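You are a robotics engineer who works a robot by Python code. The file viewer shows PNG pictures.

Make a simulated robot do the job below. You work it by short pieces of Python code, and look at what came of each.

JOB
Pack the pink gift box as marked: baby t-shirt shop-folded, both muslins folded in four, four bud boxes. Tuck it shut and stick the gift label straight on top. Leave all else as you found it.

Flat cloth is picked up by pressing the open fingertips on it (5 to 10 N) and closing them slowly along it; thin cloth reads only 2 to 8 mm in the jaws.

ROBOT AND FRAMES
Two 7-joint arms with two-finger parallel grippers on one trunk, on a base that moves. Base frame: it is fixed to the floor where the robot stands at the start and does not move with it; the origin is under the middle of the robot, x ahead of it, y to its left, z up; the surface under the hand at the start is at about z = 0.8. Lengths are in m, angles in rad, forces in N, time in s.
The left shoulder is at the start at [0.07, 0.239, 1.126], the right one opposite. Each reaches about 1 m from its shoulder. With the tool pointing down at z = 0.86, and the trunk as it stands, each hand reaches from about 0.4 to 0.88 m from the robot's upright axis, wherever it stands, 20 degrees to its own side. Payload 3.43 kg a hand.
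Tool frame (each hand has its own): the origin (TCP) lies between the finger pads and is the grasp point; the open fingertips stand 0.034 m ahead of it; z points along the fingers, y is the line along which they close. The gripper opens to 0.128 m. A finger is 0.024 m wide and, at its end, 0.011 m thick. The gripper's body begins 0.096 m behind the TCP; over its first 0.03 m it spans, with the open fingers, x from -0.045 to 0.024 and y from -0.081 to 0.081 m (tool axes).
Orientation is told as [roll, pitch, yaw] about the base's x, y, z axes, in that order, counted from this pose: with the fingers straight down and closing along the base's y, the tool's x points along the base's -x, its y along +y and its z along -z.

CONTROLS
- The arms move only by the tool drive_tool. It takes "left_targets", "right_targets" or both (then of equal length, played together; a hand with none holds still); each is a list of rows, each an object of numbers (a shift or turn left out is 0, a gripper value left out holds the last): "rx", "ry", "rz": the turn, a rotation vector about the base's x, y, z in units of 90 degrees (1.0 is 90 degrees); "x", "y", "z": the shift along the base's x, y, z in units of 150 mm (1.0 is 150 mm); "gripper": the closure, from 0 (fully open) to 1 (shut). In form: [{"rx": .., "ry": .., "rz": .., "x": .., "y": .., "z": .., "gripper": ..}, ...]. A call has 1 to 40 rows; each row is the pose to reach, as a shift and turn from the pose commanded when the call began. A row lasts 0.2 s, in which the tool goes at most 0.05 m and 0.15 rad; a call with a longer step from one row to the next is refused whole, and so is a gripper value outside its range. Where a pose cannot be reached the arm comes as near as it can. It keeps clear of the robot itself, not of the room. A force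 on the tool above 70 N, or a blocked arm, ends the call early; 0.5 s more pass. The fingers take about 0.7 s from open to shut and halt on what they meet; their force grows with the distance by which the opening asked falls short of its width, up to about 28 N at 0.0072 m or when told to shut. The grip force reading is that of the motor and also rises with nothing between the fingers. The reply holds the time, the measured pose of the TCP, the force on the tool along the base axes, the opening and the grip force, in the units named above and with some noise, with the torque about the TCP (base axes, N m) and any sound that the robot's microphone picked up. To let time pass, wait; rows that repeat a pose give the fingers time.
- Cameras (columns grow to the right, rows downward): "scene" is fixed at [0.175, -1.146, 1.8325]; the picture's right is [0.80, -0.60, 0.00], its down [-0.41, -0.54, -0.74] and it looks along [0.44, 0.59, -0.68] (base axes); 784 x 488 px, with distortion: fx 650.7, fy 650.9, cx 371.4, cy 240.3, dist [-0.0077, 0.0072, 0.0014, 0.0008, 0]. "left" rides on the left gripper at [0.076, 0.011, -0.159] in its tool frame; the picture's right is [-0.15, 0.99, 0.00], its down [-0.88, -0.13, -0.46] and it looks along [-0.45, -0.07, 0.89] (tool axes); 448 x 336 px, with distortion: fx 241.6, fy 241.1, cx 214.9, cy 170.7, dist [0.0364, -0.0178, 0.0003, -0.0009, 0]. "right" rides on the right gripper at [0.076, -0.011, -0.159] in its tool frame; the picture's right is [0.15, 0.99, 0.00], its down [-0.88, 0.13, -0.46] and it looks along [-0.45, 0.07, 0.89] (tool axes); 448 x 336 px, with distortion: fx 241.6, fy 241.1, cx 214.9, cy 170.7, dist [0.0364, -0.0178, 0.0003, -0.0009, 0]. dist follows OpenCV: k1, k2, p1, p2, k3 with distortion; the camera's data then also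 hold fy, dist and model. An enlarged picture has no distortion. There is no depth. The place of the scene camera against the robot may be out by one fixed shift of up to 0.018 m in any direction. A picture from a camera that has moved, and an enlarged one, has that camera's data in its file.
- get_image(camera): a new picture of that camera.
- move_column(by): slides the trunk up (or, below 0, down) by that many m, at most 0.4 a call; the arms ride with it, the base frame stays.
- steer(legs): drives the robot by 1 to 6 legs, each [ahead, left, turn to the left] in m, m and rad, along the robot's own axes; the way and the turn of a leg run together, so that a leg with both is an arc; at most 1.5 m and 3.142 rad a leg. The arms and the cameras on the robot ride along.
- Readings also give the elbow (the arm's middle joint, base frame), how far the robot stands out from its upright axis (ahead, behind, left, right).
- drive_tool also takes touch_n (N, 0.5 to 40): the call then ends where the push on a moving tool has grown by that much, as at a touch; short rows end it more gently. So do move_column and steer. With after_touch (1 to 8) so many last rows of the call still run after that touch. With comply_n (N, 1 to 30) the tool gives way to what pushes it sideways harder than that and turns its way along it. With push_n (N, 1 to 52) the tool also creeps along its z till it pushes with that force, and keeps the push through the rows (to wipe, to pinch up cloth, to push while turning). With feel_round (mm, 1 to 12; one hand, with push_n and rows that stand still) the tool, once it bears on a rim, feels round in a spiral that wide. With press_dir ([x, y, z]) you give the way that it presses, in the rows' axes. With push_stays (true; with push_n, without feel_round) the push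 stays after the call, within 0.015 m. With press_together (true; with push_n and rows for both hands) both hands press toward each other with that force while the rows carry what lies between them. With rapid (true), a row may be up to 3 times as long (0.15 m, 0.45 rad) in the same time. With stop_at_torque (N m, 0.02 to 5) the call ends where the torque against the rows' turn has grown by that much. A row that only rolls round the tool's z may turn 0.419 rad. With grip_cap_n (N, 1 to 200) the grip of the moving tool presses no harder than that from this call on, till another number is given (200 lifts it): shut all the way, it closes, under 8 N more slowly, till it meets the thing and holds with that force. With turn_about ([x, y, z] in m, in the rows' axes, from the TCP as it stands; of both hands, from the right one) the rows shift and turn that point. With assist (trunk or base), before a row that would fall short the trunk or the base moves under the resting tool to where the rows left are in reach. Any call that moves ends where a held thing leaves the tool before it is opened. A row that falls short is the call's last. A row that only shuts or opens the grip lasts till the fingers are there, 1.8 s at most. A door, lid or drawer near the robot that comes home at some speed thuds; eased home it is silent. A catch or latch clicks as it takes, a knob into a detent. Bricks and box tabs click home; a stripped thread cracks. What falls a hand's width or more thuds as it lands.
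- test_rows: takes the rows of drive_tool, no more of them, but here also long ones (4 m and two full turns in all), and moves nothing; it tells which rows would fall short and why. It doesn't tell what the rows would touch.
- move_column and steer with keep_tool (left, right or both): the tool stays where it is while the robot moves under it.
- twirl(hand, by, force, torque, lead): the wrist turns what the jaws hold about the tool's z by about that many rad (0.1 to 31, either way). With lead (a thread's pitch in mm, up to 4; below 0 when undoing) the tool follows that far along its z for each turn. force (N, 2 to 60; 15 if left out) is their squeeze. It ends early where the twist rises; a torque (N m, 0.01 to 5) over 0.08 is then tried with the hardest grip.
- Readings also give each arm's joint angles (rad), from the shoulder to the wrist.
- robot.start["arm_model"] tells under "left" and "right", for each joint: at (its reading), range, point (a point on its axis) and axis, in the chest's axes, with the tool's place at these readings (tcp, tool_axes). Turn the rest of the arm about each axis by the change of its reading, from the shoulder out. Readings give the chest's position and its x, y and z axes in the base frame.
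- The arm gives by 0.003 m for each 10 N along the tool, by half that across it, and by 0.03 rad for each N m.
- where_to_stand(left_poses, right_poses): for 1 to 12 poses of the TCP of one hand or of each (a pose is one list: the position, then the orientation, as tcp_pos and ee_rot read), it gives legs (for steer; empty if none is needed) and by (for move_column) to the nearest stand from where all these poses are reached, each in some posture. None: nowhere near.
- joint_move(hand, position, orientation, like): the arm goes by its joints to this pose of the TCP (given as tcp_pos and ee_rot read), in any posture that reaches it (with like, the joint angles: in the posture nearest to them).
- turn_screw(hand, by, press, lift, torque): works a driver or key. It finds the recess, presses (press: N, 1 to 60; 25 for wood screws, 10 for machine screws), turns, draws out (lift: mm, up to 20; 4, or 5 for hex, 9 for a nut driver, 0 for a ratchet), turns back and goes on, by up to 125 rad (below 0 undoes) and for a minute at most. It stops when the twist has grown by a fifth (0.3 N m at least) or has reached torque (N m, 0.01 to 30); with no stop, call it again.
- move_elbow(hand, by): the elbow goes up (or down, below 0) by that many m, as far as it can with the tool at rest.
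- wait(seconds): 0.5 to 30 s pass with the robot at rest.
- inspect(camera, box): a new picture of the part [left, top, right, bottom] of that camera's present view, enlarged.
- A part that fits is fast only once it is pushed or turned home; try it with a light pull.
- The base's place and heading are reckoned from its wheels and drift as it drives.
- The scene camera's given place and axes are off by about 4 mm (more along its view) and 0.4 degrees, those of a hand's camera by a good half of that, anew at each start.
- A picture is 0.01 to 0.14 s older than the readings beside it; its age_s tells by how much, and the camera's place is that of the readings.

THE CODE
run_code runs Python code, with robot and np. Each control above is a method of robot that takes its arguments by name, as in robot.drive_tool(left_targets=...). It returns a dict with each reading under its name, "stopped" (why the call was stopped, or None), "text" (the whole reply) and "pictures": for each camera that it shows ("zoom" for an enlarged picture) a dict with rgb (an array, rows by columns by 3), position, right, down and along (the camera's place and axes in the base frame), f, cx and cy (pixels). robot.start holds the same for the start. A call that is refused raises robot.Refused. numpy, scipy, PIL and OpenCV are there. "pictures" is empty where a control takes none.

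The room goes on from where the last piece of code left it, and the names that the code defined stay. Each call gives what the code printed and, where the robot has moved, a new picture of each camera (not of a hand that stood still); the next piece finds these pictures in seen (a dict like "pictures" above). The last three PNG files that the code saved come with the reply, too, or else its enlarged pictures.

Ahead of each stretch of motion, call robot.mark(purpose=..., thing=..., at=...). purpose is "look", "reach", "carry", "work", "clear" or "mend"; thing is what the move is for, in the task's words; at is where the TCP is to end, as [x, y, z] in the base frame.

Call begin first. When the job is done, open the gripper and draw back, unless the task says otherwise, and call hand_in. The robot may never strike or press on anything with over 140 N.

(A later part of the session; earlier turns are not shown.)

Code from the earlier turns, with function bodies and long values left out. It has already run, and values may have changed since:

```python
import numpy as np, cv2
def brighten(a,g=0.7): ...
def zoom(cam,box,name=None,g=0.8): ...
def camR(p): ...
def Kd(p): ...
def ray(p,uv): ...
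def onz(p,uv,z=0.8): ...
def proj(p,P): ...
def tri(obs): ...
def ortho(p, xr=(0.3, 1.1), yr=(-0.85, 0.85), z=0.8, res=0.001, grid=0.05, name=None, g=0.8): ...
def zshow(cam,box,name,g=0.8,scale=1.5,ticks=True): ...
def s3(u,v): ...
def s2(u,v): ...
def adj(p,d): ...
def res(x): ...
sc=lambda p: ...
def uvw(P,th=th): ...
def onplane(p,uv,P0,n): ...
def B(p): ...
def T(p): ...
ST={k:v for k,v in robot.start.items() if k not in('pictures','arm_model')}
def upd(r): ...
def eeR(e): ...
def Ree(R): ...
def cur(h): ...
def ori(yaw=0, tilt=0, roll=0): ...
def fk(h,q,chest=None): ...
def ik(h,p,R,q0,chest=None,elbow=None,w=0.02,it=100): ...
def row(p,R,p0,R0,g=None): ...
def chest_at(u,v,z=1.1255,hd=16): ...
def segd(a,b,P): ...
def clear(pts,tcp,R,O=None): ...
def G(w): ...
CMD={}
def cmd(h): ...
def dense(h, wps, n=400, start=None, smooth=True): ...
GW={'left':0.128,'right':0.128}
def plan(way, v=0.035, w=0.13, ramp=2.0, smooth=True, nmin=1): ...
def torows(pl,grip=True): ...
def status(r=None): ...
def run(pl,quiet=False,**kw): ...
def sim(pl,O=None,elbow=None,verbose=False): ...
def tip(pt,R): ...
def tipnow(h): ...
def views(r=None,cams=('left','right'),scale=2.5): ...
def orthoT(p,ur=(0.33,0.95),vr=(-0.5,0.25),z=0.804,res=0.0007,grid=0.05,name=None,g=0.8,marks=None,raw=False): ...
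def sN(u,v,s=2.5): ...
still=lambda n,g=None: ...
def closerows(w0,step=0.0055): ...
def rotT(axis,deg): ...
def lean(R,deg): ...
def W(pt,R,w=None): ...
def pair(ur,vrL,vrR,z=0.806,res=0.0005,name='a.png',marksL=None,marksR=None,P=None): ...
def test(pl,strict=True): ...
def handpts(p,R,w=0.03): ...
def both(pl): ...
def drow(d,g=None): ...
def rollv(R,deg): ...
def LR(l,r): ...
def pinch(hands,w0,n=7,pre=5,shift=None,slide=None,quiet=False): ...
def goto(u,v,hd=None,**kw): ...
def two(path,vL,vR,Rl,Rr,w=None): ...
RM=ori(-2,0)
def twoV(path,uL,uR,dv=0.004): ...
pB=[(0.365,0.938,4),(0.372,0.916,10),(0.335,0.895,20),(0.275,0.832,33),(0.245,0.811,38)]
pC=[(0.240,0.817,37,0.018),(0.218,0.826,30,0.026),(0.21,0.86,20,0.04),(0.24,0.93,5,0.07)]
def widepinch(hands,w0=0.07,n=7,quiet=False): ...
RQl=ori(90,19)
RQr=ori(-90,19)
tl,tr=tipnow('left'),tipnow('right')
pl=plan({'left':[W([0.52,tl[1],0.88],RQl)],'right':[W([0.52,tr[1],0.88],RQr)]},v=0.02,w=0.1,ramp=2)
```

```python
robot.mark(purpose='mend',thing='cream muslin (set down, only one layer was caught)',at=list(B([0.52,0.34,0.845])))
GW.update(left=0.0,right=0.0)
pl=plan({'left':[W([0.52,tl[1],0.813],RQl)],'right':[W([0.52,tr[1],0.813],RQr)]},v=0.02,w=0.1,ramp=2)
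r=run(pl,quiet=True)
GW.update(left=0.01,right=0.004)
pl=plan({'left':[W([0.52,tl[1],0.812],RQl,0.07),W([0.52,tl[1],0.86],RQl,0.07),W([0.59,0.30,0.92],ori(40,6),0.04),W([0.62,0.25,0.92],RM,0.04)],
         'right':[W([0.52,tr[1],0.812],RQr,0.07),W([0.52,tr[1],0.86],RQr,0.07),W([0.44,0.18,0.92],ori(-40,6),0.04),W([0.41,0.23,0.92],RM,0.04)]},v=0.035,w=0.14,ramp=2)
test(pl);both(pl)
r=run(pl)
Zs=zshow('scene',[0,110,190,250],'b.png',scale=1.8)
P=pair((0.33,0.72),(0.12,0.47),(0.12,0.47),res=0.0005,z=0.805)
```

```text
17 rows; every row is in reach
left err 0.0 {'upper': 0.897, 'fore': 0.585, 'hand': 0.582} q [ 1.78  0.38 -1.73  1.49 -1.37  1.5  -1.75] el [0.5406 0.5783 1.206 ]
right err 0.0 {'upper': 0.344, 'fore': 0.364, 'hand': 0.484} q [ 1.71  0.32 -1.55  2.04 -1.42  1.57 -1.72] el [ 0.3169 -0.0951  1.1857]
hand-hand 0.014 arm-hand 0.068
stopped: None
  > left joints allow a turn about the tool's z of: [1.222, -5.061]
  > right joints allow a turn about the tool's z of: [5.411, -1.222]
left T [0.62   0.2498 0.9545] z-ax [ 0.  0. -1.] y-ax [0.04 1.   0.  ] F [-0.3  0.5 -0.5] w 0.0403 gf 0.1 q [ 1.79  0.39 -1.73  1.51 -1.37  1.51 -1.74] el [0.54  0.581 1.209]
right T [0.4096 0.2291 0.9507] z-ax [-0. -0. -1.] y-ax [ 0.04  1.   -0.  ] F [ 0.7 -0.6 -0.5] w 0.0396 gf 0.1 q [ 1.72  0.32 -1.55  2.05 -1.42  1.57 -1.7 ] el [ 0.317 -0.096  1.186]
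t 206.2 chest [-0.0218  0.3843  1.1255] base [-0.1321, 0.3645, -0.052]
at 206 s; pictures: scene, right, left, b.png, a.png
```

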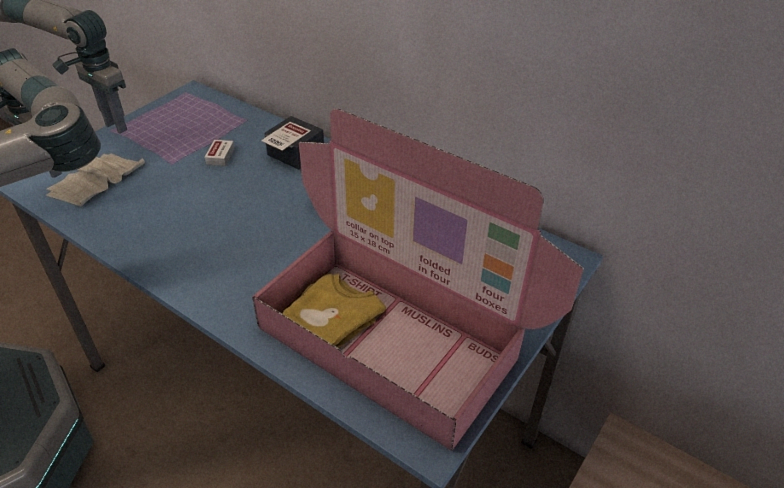

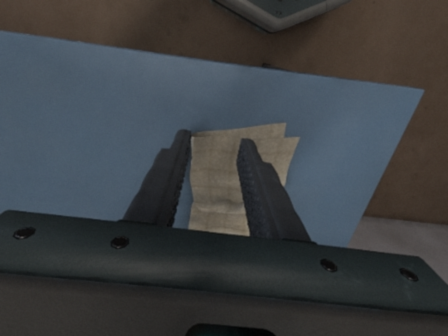

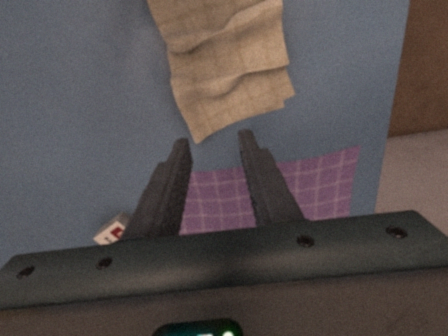

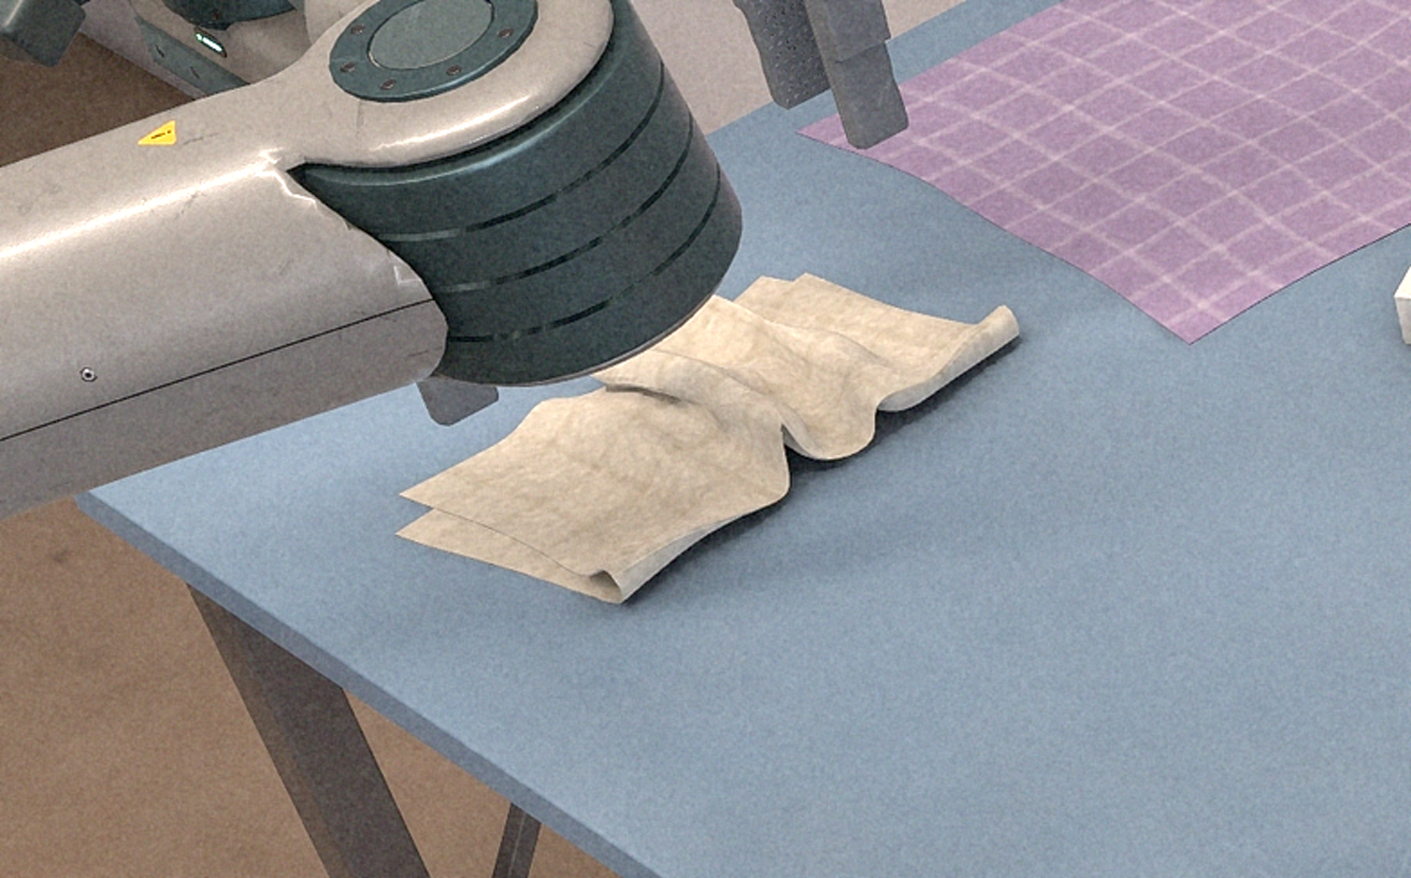

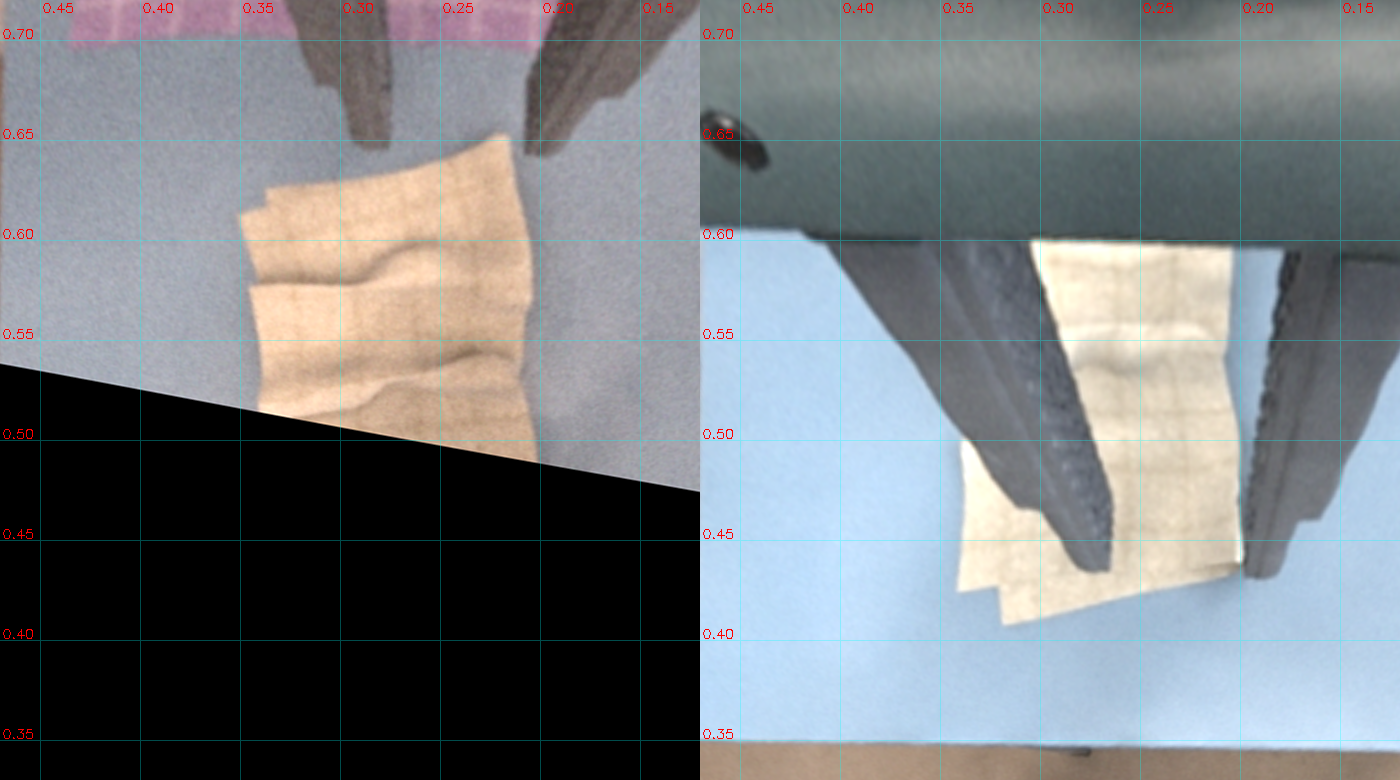

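```python
robot.mark(purpose='mend',thing='cream muslin (re-hang from its first fold)',at=list(B([0.632,0.222,0.836])))
GW.update(left=0.04,right=0.04)
pl=plan({'left':[W([0.631,0.224,0.85],RM,0.036),W([0.631,0.222,0.812],RM,0.036)],'right':[W([0.447,0.211,0.85],RM,0.036),W([0.449,0.209,0.812],RM,0.036)]},v=0.03,w=0.14)
test(pl);both(pl)
r=run(pl,quiet=True)
zshow('left',[120,60,320,210],'a.png',scale=1.5);zshow('right',[120,60,320,210],'b.png',scale=1.5);
r=pinch(['left','right'],0.036)
zshow('scene',[30,120,170,220],'c.png',scale=1.6);
```

```text
7 rows; every row is in reach
left err 0.0 {'upper': 0.859, 'fore': 0.554, 'hand': 0.554} q [ 1.63  0.3  -1.79  1.39 -1.48  1.38 -1.77] el [0.5459 0.5435 1.1431]
right err 0.0 {'upper': 0.346, 'fore': 0.366, 'hand': 0.567} q [ 1.55  0.33 -1.67  1.93 -1.62  1.48 -1.84] el [ 0.3185 -0.1011  1.1159]
hand-hand 0.040 arm-hand 0.048
stopped: None
  > left joints allow a turn about the tool's z of: [1.222, -4.712]
  > right joints allow a turn about the tool's z of: [4.887, -1.047]
left T [0.6309 0.2207 0.836 ] z-ax [-0.  0. -1.] y-ax [ 0.04  1.   -0.  ] F [ 0.4 -1.8  7.4] w 0.008 gf 3.2 q [ 1.61  0.3  -1.78  1.4  -1.5   1.38 -1.76] el [0.545 0.545 1.137]
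right T [0.4492 0.2075 0.8356] z-ax [ 0.  0. -1.] y-ax [0.04 1.   0.  ] F [1.4 0.2 6.7] w 0.0023 gf 10.9 q [ 1.55  0.33 -1.68  1.94 -1.64  1.46 -1.83] el [ 0.317 -0.102  1.111]
t 215.6 chest [-0.0227  0.3841  1.1252] base [-0.1321, 0.3645, -0.052]
[(array([0.6307, 0.2207, 0.802 ]), 0.008, 3.2), (array([0.4492, 0.2076, 0.8016]), 0.0023, 10.9)]
at 216 s; pictures: scene, right, left, a.png, b.png, c.png
```

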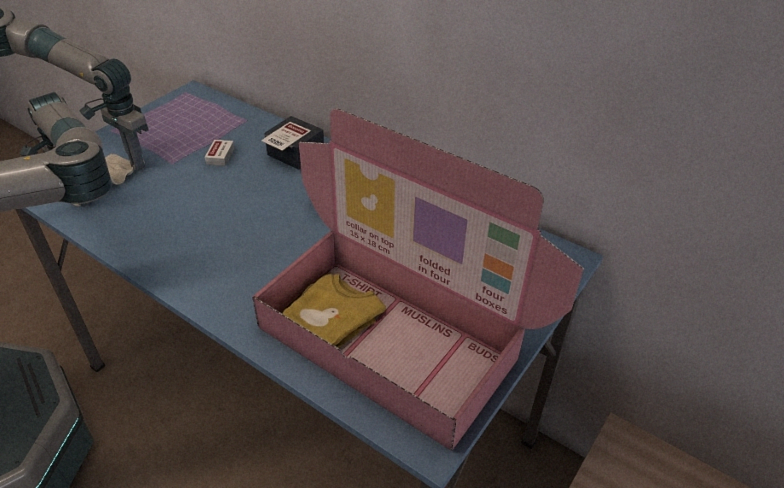

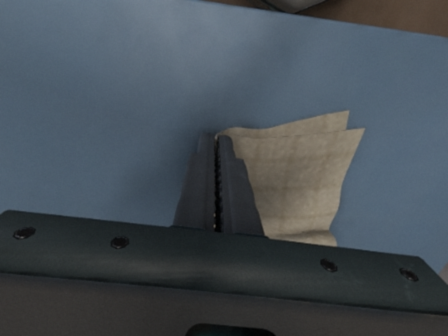

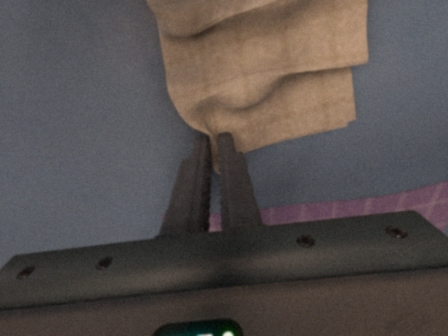

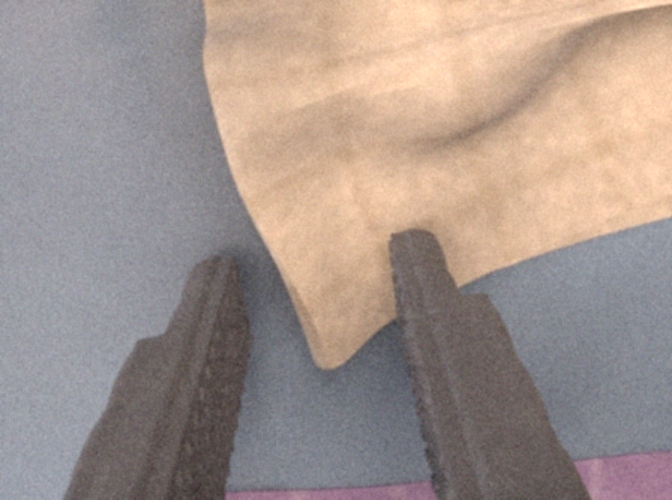

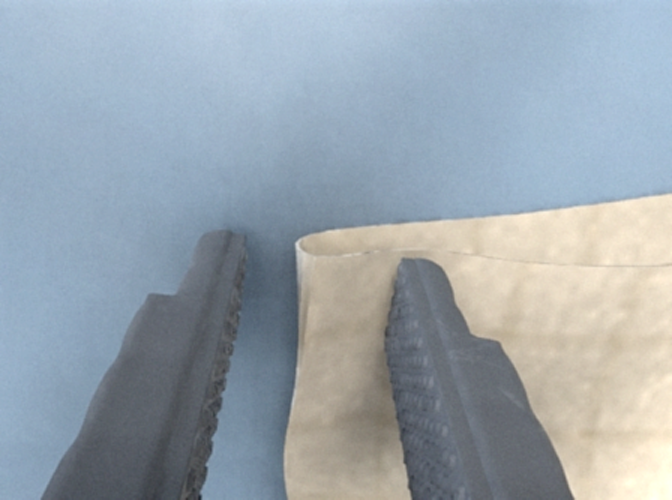

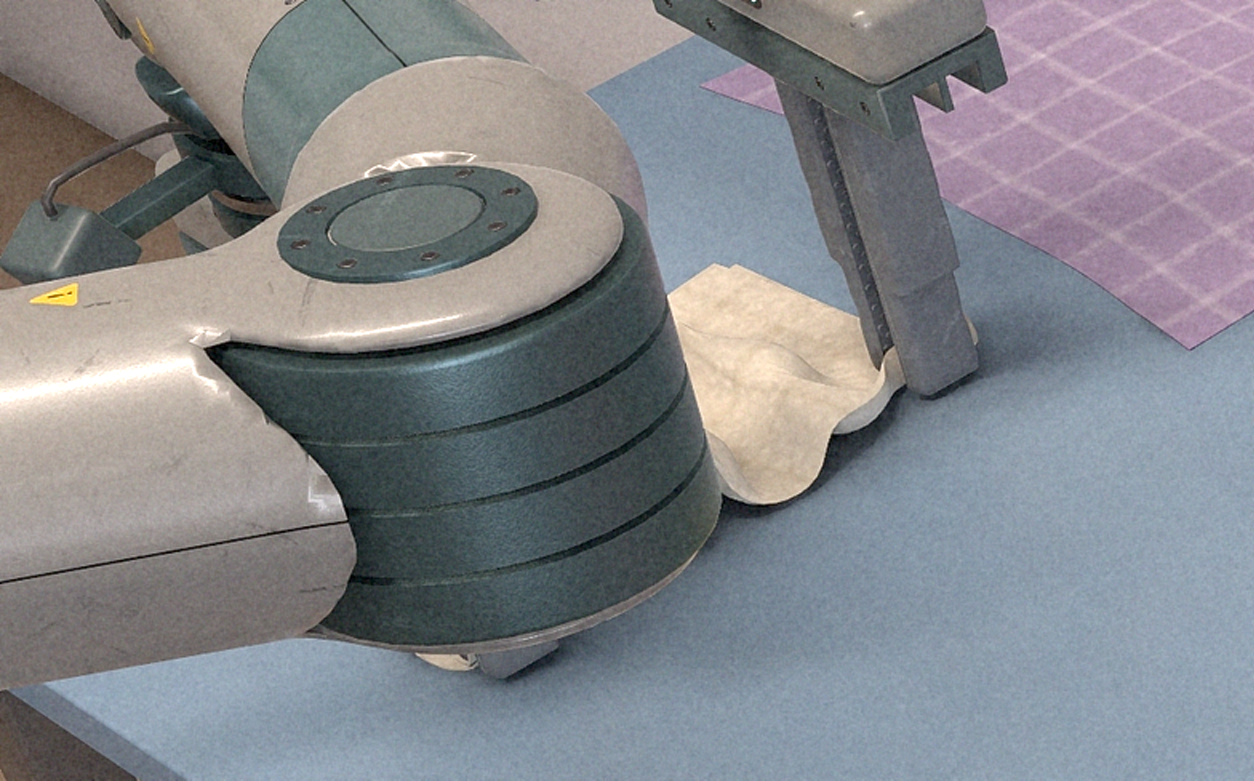

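```python
r=upd(robot.drive_tool(left_targets=[{'gripper':1.0}]*2));print(ST['left_grip_width'],ST['left_grip_force'],ST['right_grip_width'],ST['right_grip_force'])
CMD.clear()
pl=plan({'left':[W([0.636,0.222,0.85],RM),W([0.646,0.222,0.962],RM)],'right':[W([0.435,0.215,0.85],RM),W([0.402,0.226,0.962],RM)]},v=0.02,w=0.1,ramp=3)
test(pl)
r=run(pl)
Zs=zshow('scene',[0,70,210,240],'a.png',scale=1.8)
```

```text
0.008 3.8 0.0023 11.0
12 rows; every row is in reach
stopped: None
  > left joints allow a turn about the tool's z of: [1.047, -5.061]
  > right joints allow a turn about the tool's z of: [5.585, -1.222]
left T [0.646  0.223  0.9925] z-ax [-0. -0. -1.] y-ax [ 0.03  1.   -0.  ] F [-0.2 -0.  -0.2] w 0.0023 gf 19.2 q [ 1.8   0.3  -1.67  1.33 -1.35  1.58 -1.82] el [0.536 0.548 1.218]
right T [0.4018 0.2265 0.9928] z-ax [-0.  0. -1.] y-ax [0.04 1.   0.  ] F [ 0.4 -0.   0. ] w 0.0023 gf 11.3 q [ 1.78  0.33 -1.5   2.06 -1.34  1.6  -1.7 ] el [ 0.31  -0.098  1.213]
t 219.1 chest [-0.0217  0.3841  1.1259] base [-0.1321, 0.3645, -0.052]
at 219 s; pictures: scene, right, left, a.png
```

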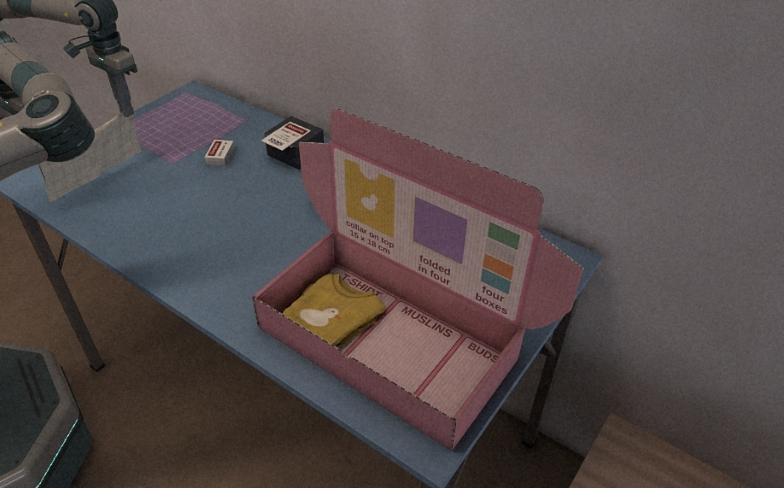

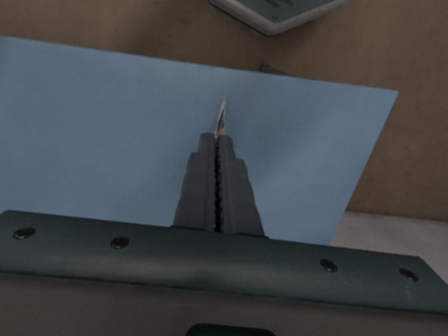

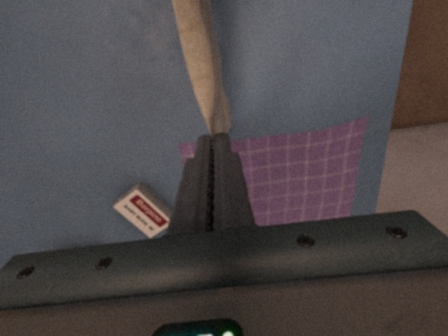

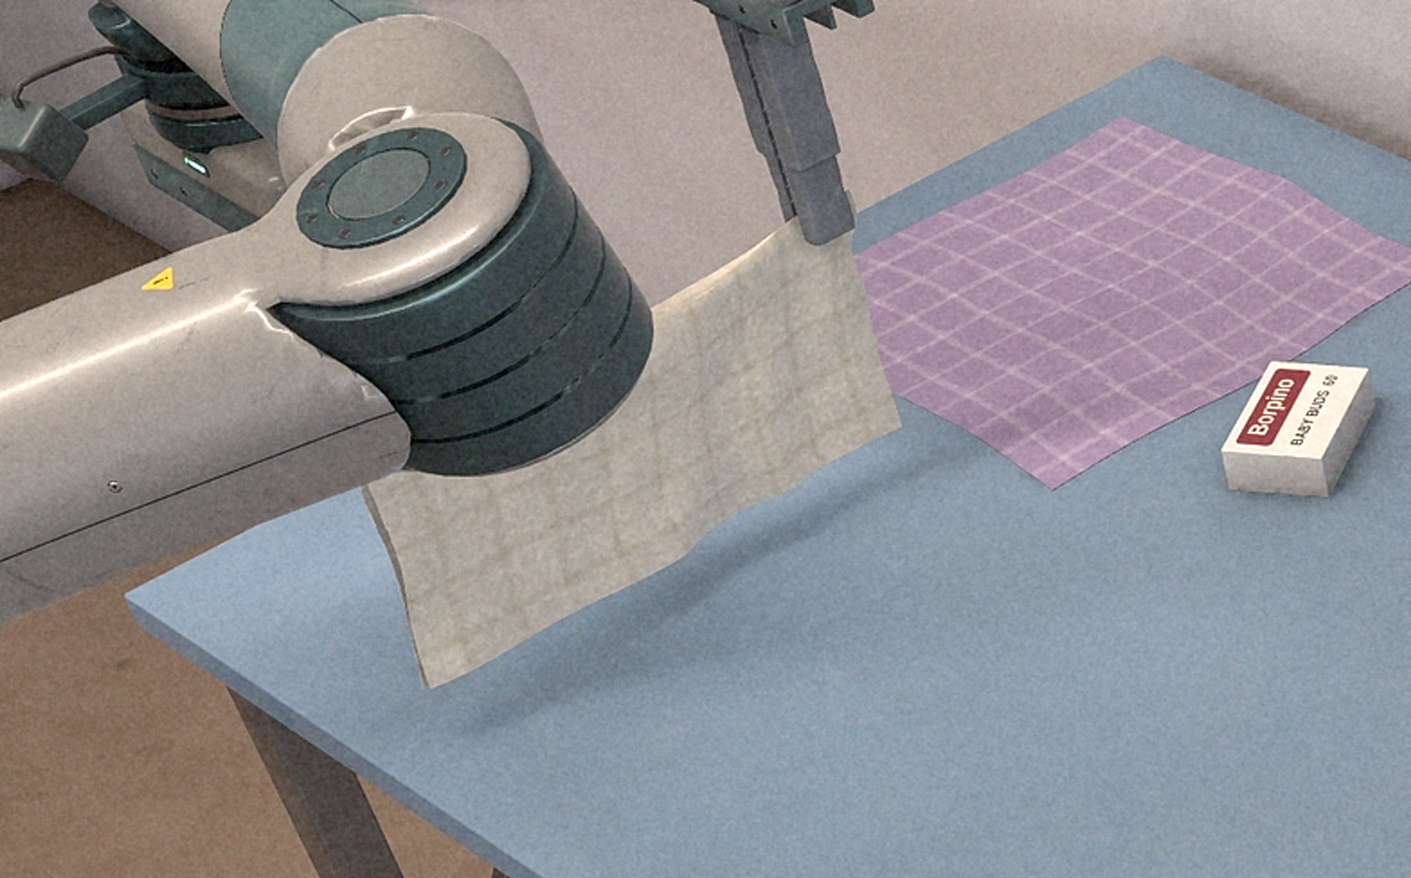

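```python
pB=[(0.224,0.937,-3),(0.26,0.914,-9),(0.332,0.836,-18),(0.368,0.811,-22)]
pl=plan(twoV(pB,0.647,0.400),v=0.018,w=0.08,ramp=3);test(pl);both(pl)
r=run(pl,quiet=True)
robot.mark(purpose='clear',thing='cream muslin (folded in half)',at=list(B([0.6,0.36,0.95])))
GW.update(left=0.002,right=0.002)
pC=[(0.372,0.816,-21,0.018),(0.386,0.826,-15,0.026),(0.385,0.86,-8,0.04),(0.34,0.93,0,0.07)]
pl=plan(twoV(pC,0.645,0.400),v=0.02,w=0.09,ramp=2);test(pl)
r=run(pl)
Zs=zshow('scene',[0,110,190,250],'b.png',scale=1.8)
P=pair((0.33,0.72),(0.12,0.47),(0.12,0.47),res=0.0005,z=0.803)
```

```text
16 rows; every row is in reach
left err 0.0001 {'upper': 0.865, 'fore': 0.565, 'hand': 0.556} q [ 1.5   0.85 -1.65  1.75 -1.5   1.09 -1.98] el [0.5072 0.7723 1.1023]
right err 0.0001 {'upper': 0.361, 'fore': 0.381, 'hand': 0.598} q [ 1.65 -0.28 -1.81  1.71 -1.51  1.69 -1.47] el [0.3905 0.1446 1.1484]
hand-hand 0.102 arm-hand 0.107
10 rows; every row is in reach
stopped: None
  > left joints allow a turn about the tool's z of: [1.047, -5.061]
  > right joints allow a turn about the tool's z of: [5.236, -1.396]
left T [0.6455 0.3387 0.9639] z-ax [-0. -0. -1.] y-ax [ 0.04  1.   -0.  ] F [-0.2 -0.2 -0.4] w 0.0713 gf 0.1 q [ 1.79  0.57 -1.7   1.6  -1.39  1.55 -1.83] el [0.535 0.661 1.204]
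right T [0.4004 0.3422 0.9636] z-ax [-0. -0. -1.] y-ax [ 0.03  1.   -0.  ] F [0.5 0.7 0.2] w 0.0683 gf 0.1 q [ 1.72  0.05 -1.5   1.96 -1.4   1.58 -1.54] el [0.365 0.007 1.193]
t 227.7 chest [-0.0215  0.3853  1.1256] base [-0.1321, 0.3645, -0.052]
at 228 s; pictures: scene, right, left, b.png, a.png
```

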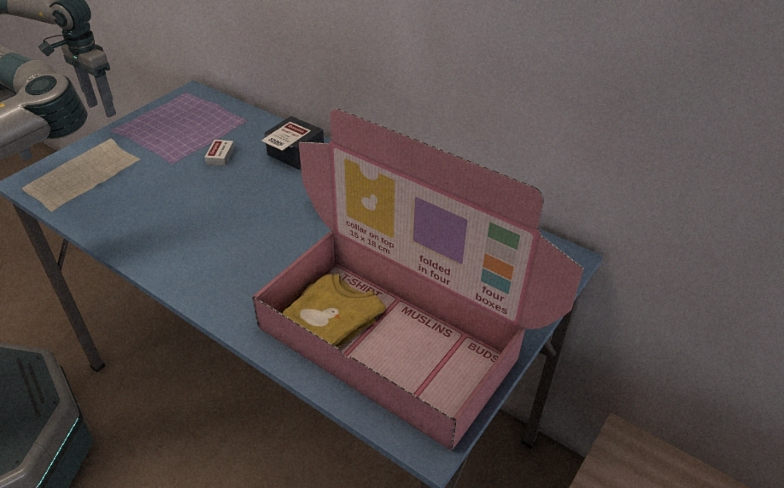

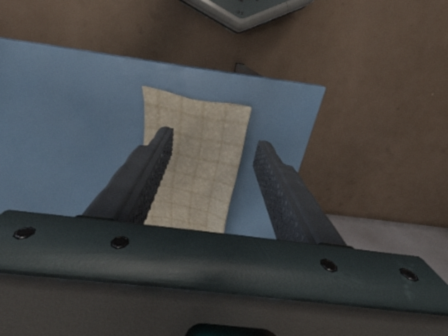

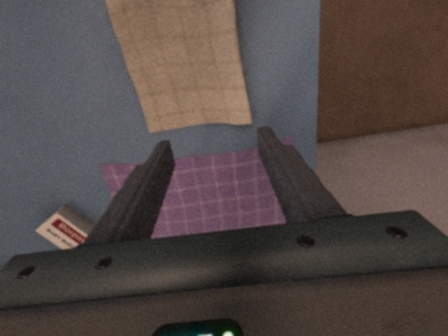

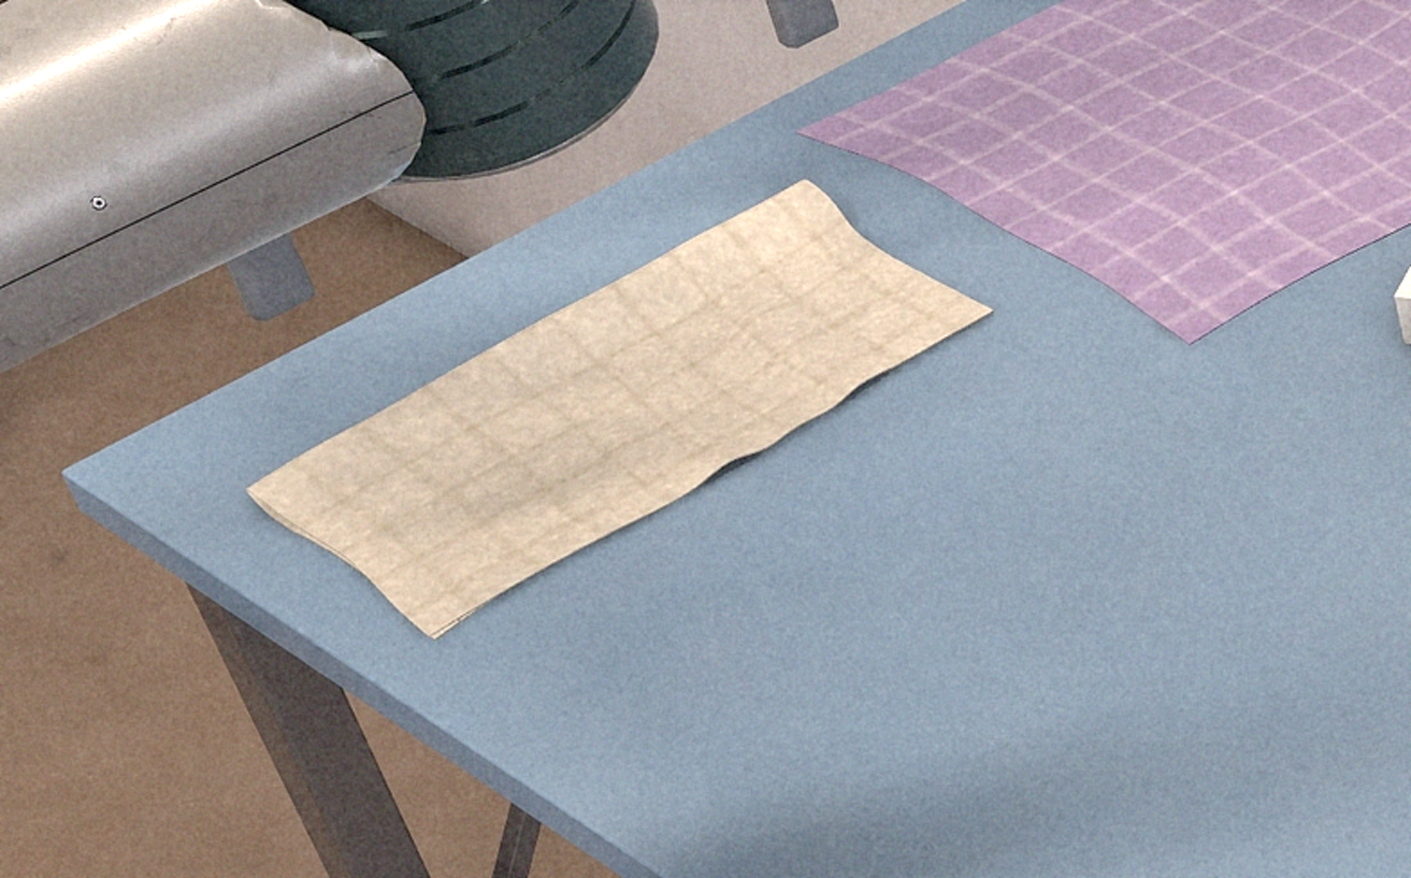

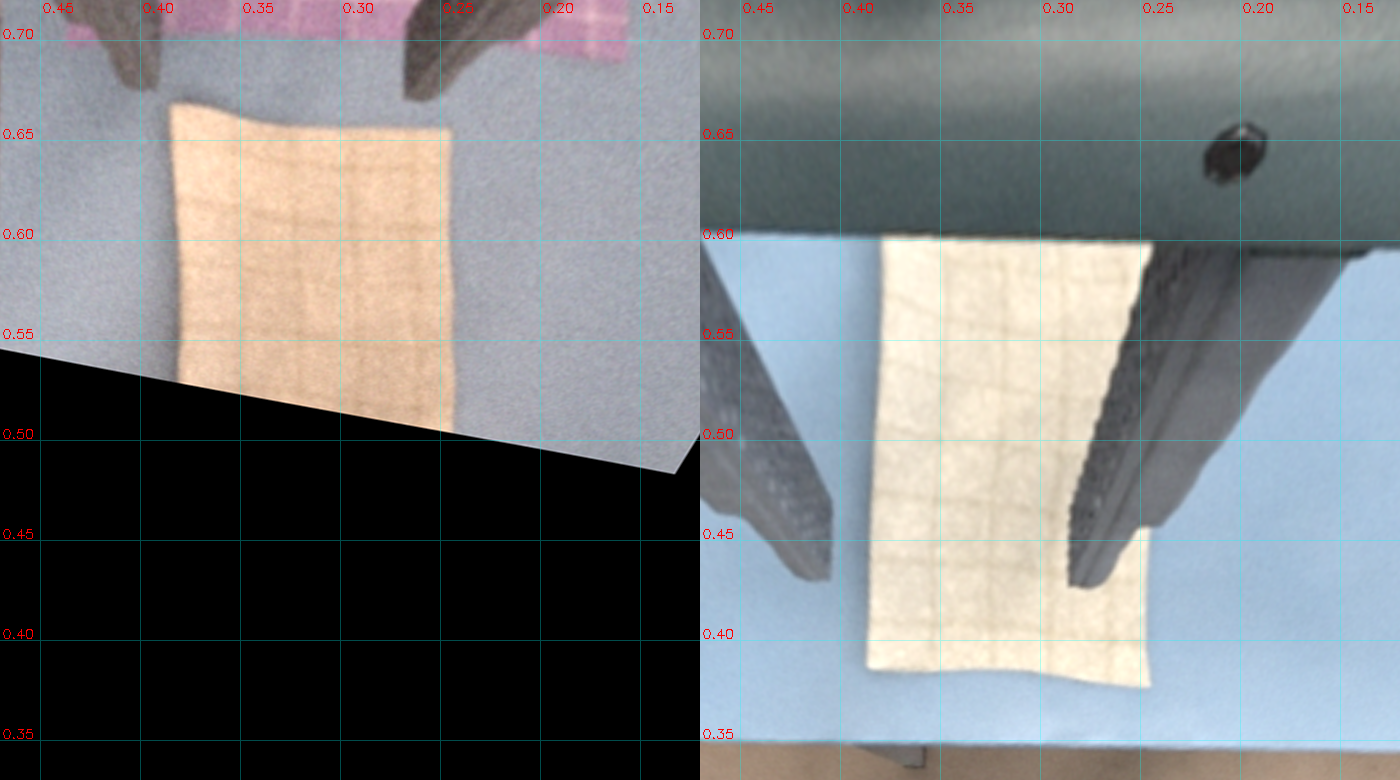

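```python
RQl=ori(90,29);RQr=ori(-90,7)
robot.mark(purpose='reach',thing='cream muslin (middle of the folded strip)',at=list(B(tip([0.518,0.266,0.803],RQr))))
pl=plan({'left':[W([0.61,0.40,0.92],ori(45,15),0.09),W([0.526,0.37,0.86],RQl,0.096),W([0.523,0.362,0.818],RQl,0.096)],
         'right':[W([0.43,0.25,0.92],ori(-45,4),0.09),W([0.515,0.26,0.86],RQr,0.096),W([0.518,0.265,0.812],RQr,0.096)]},v=0.04,w=0.14)
test(pl);both(pl)
r=run(pl,quiet=True)
rows=still(5)+[{'gripper':G(w),'x':0.0} for w in np.arange(0.092,0.039,-0.004)]
r=upd(robot.drive_tool(left_targets=rows,right_targets=rows,push_n=9,press_dir=[0,0,-1]));CMD.clear();status(r)
zshow('scene',[10,120,170,230],'a.png',scale=2);zshow('right',[110,40,330,220],'b.png',scale=2.5);zshow('left',[110,0,330,180],'c.png',scale=2.5);
```

```text
16 rows; every row is in reach
left err 0.0001 {'upper': 0.976, 'fore': 0.679, 'hand': 0.675} q [ 1.59  0.98 -1.82  2.17 -1.68  0.87 -0.03] el [0.4816 0.8214 1.1227]
right err 0.0001 {'upper': 0.356, 'fore': 0.376, 'hand': 0.568} q [ 1.56  0.21 -1.68  1.67 -1.54  1.35 -0.45] el [ 0.3447 -0.0559  1.1175]
hand-hand 0.029 arm-hand 0.095
stopped: None
  > left joints allow a turn about the tool's z of: [2.967, -2.967]
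  > right joints allow a turn about the tool's z of: [3.491, -2.443]
left T [0.5227 0.3785 0.837 ] z-ax [-0.   -0.49 -0.87] y-ax [-1.    0.01 -0.  ] F [ 0.5 -0.4  9.4] w 0.0398 gf 1.8 q [ 1.55  0.98 -1.8   2.17 -1.71  0.86 -0.04] el [0.478 0.823 1.115]
right T [0.5178 0.2612 0.8364] z-ax [-0.    0.12 -0.99] y-ax [ 1.    0.01 -0.  ] F [1.7 1.  8.7] w 0.0391 gf 0.6 q [ 1.54  0.21 -1.68  1.67 -1.56  1.35 -0.45] el [ 0.344 -0.056  1.112]
t 238.2 chest [-0.0234  0.3859  1.1283] base [-0.1321, 0.3645, -0.052]
at 238 s; pictures: scene, right, left, a.png, b.png, c.png
```

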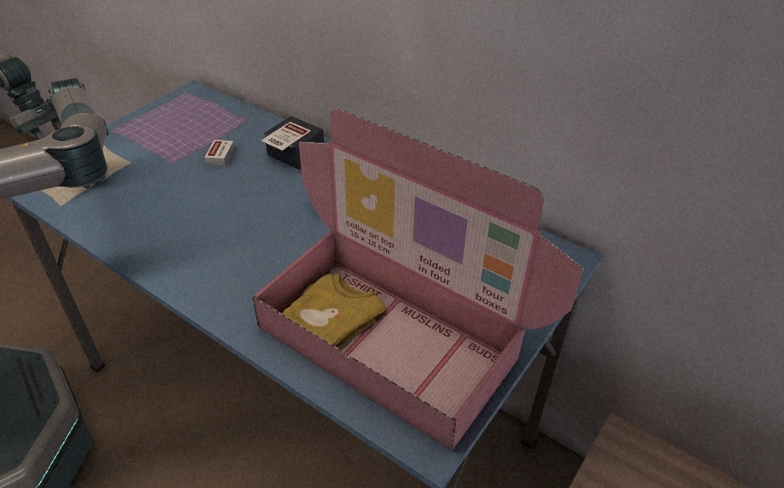

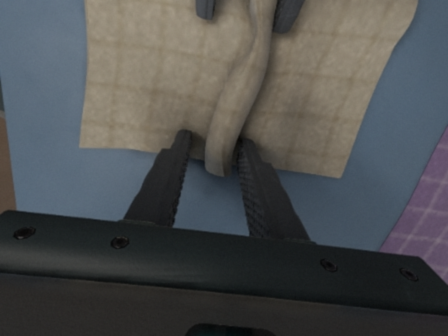

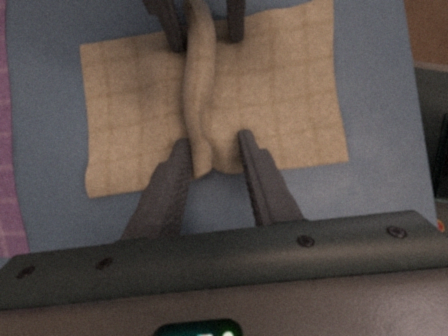

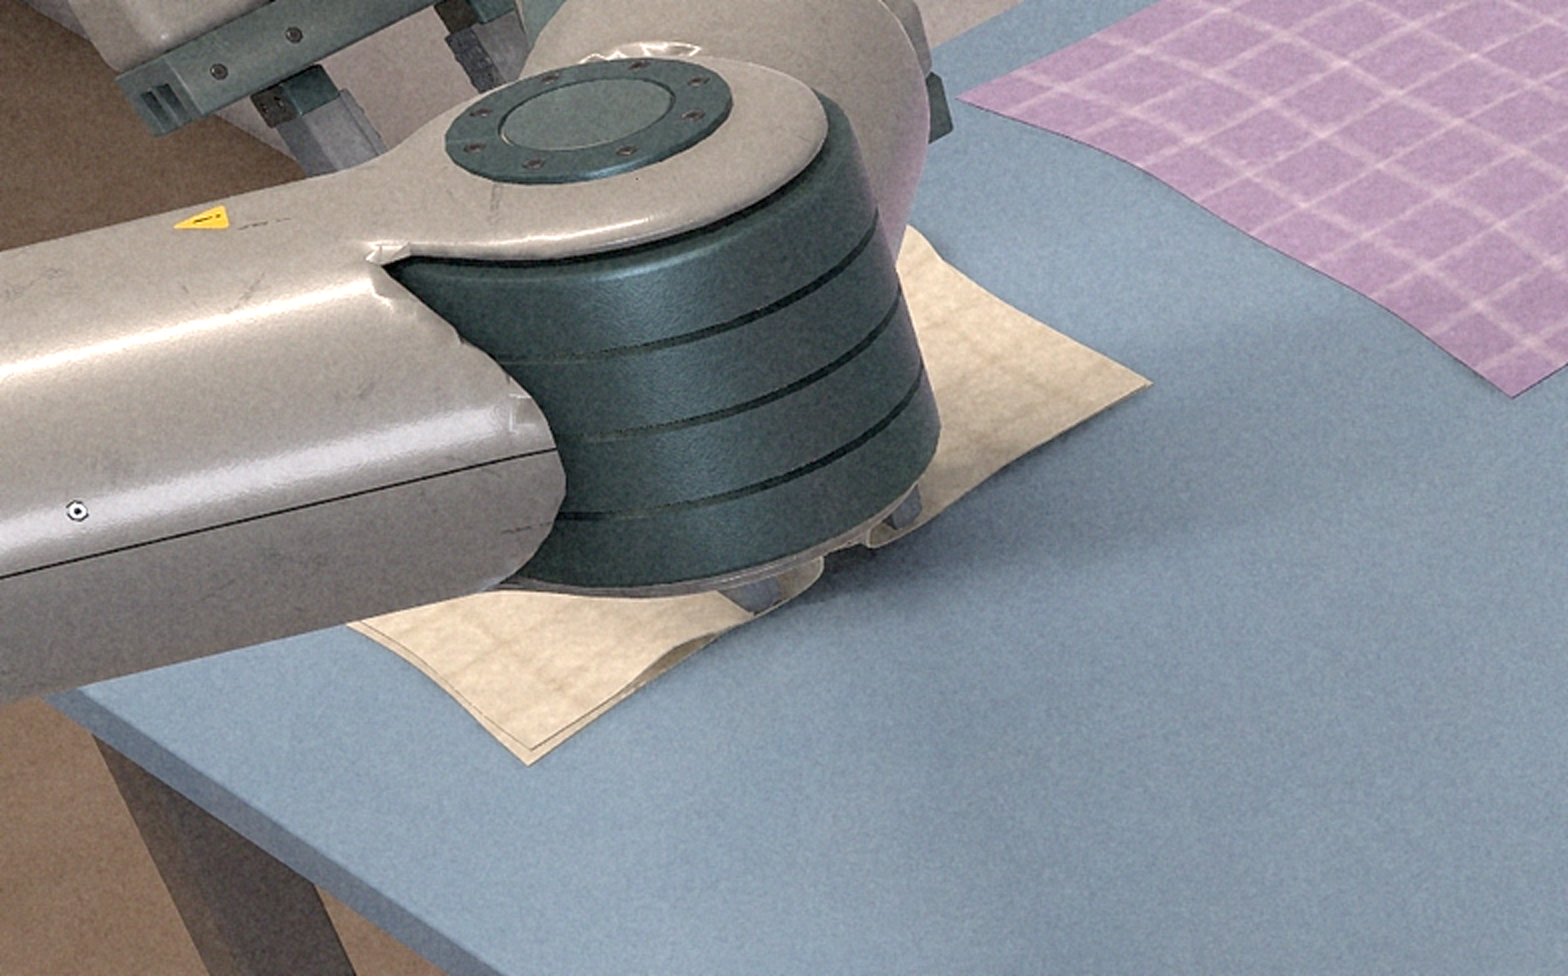

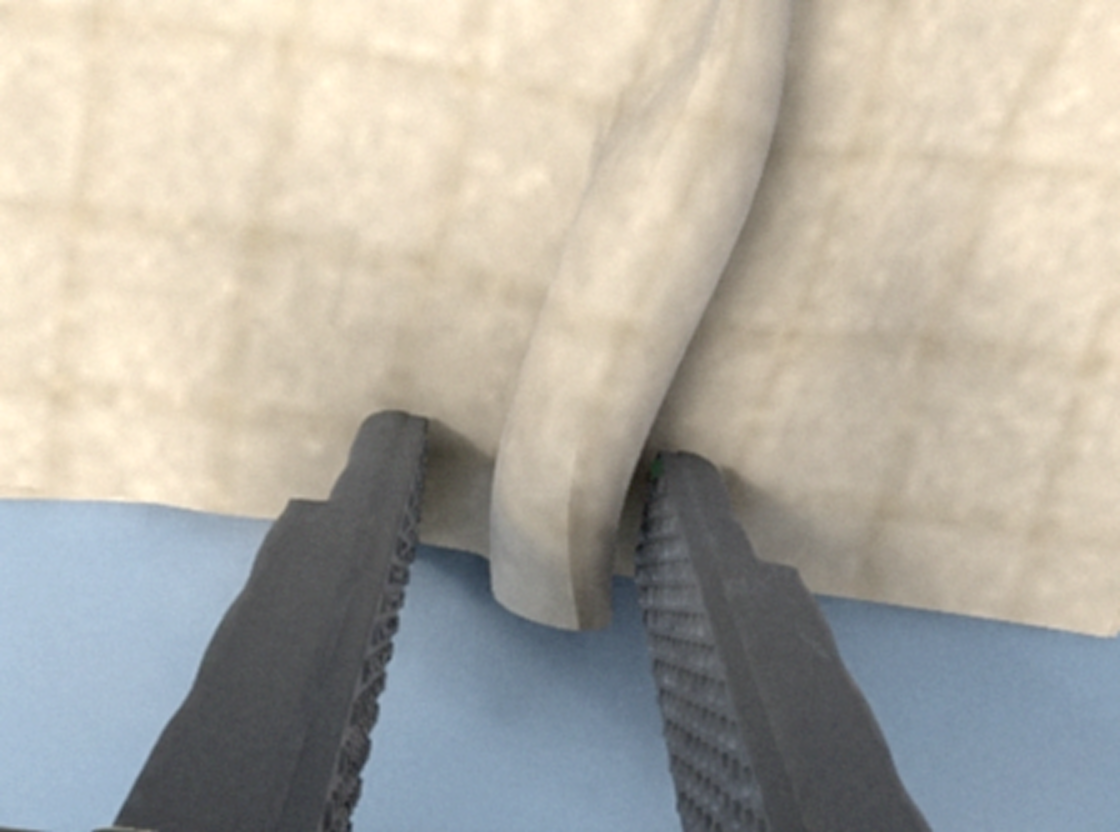

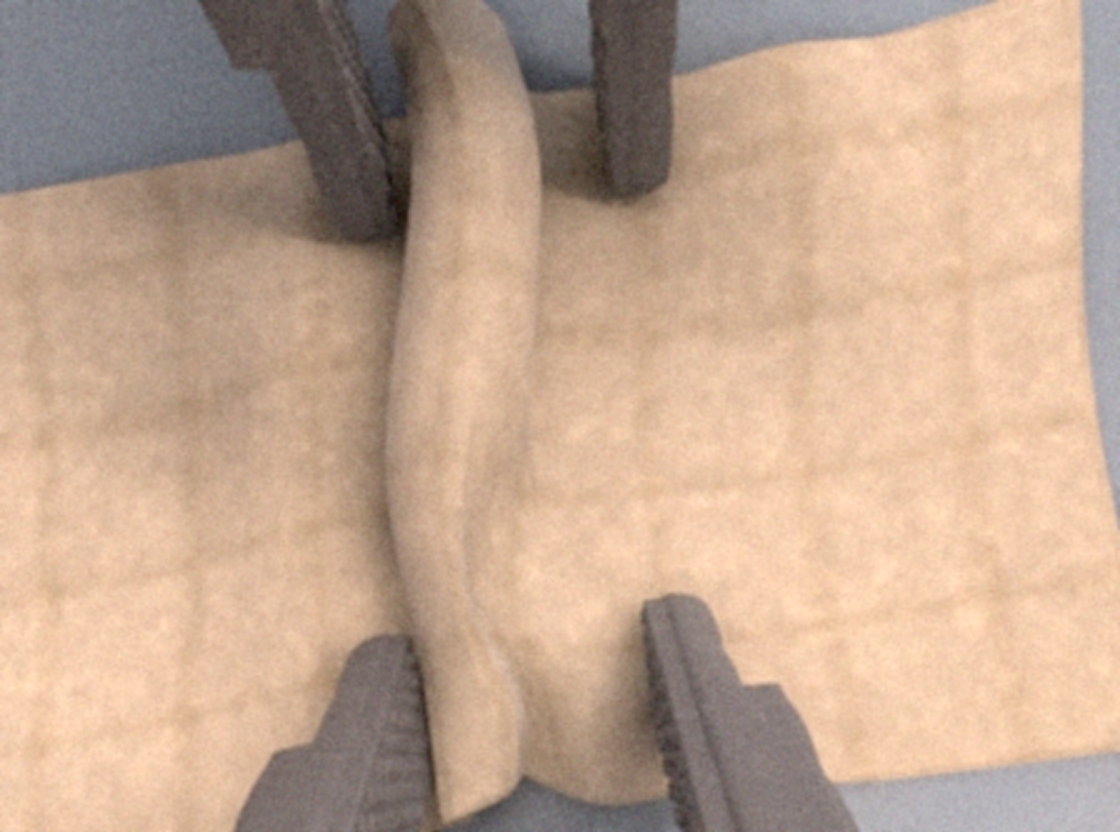

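```python
rows=[{'gripper':G(w),'x':0.0} for w in [0.035,0.03,0.025,0.02,0.015,0.009,0,0,0]]
r=upd(robot.drive_tool(left_targets=rows,right_targets=rows,push_n=8,press_dir=[0,0,-1]));CMD.clear();GW.update(left=0,right=0);status(r)
tl,tr=tipnow('left'),tipnow('right');print(tl,tr)
robot.mark(purpose='carry',thing='cream muslin (folded in four)',at=list(B([0.51,-0.64,0.85])))
pl=plan({'left':[W([tl[0],tl[1],0.87],RQl)],'right':[W([tr[0],tr[1],0.866],RQr)]},v=0.02,w=0.1,ramp=2)
r=run(pl)
P=views()
```

```text
stopped: None
  > left joints allow a turn about the tool's z of: [2.967, -2.967]
  > right joints allow a turn about the tool's z of: [3.491, -2.443]
left T [0.523  0.3784 0.837 ] z-ax [-0.   -0.49 -0.87] y-ax [-1.    0.01  0.  ] F [ 1.2 -0.3  8.8] w 0.008 gf 4.4 q [ 1.54  0.98 -1.79  2.17 -1.71  0.87 -0.04] el [0.478 0.823 1.113]
right T [0.5177 0.2613 0.8363] z-ax [-0.    0.13 -0.99] y-ax [ 1.    0.01 -0.  ] F [1.3 0.7 8.1] w 0.003 gf 23.4 q [ 1.54  0.21 -1.68  1.67 -1.56  1.35 -0.45] el [ 0.344 -0.057  1.111]
t 246.2 chest [-0.0232  0.3859  1.1283] base [-0.1321, 0.3645, -0.052]
[0.5228 0.3617 0.8074] [0.5176 0.2656 0.8026]
stopped: None
  > left joints allow a turn about the tool's z of: [2.967, -2.967]
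  > right joints allow a turn about the tool's z of: [3.491, -2.443]
left T [0.5224 0.3778 0.8954] z-ax [-0.   -0.48 -0.88] y-ax [-1. -0.  0.] F [ 1.3 -0.6 -1.2] w 0.0032 gf 25.3 q [ 1.63  0.99 -1.72  2.2  -1.59  0.97 -0.02] el [0.477 0.825 1.14 ]
right T [0.5177 0.2607 0.8966] z-ax [-0.    0.12 -0.99] y-ax [ 1. -0. -0.] F [ 0.3  0.3 -0.6] w 0.003 gf 23.8 q [ 1.62  0.21 -1.62  1.69 -1.48  1.42 -0.44] el [ 0.343 -0.059  1.147]
t 248.0 chest [-0.0218  0.3855  1.1283] base [-0.1321, 0.3645, -0.052]
at 248 s; pictures: scene, right, left, left.png, right.png
```

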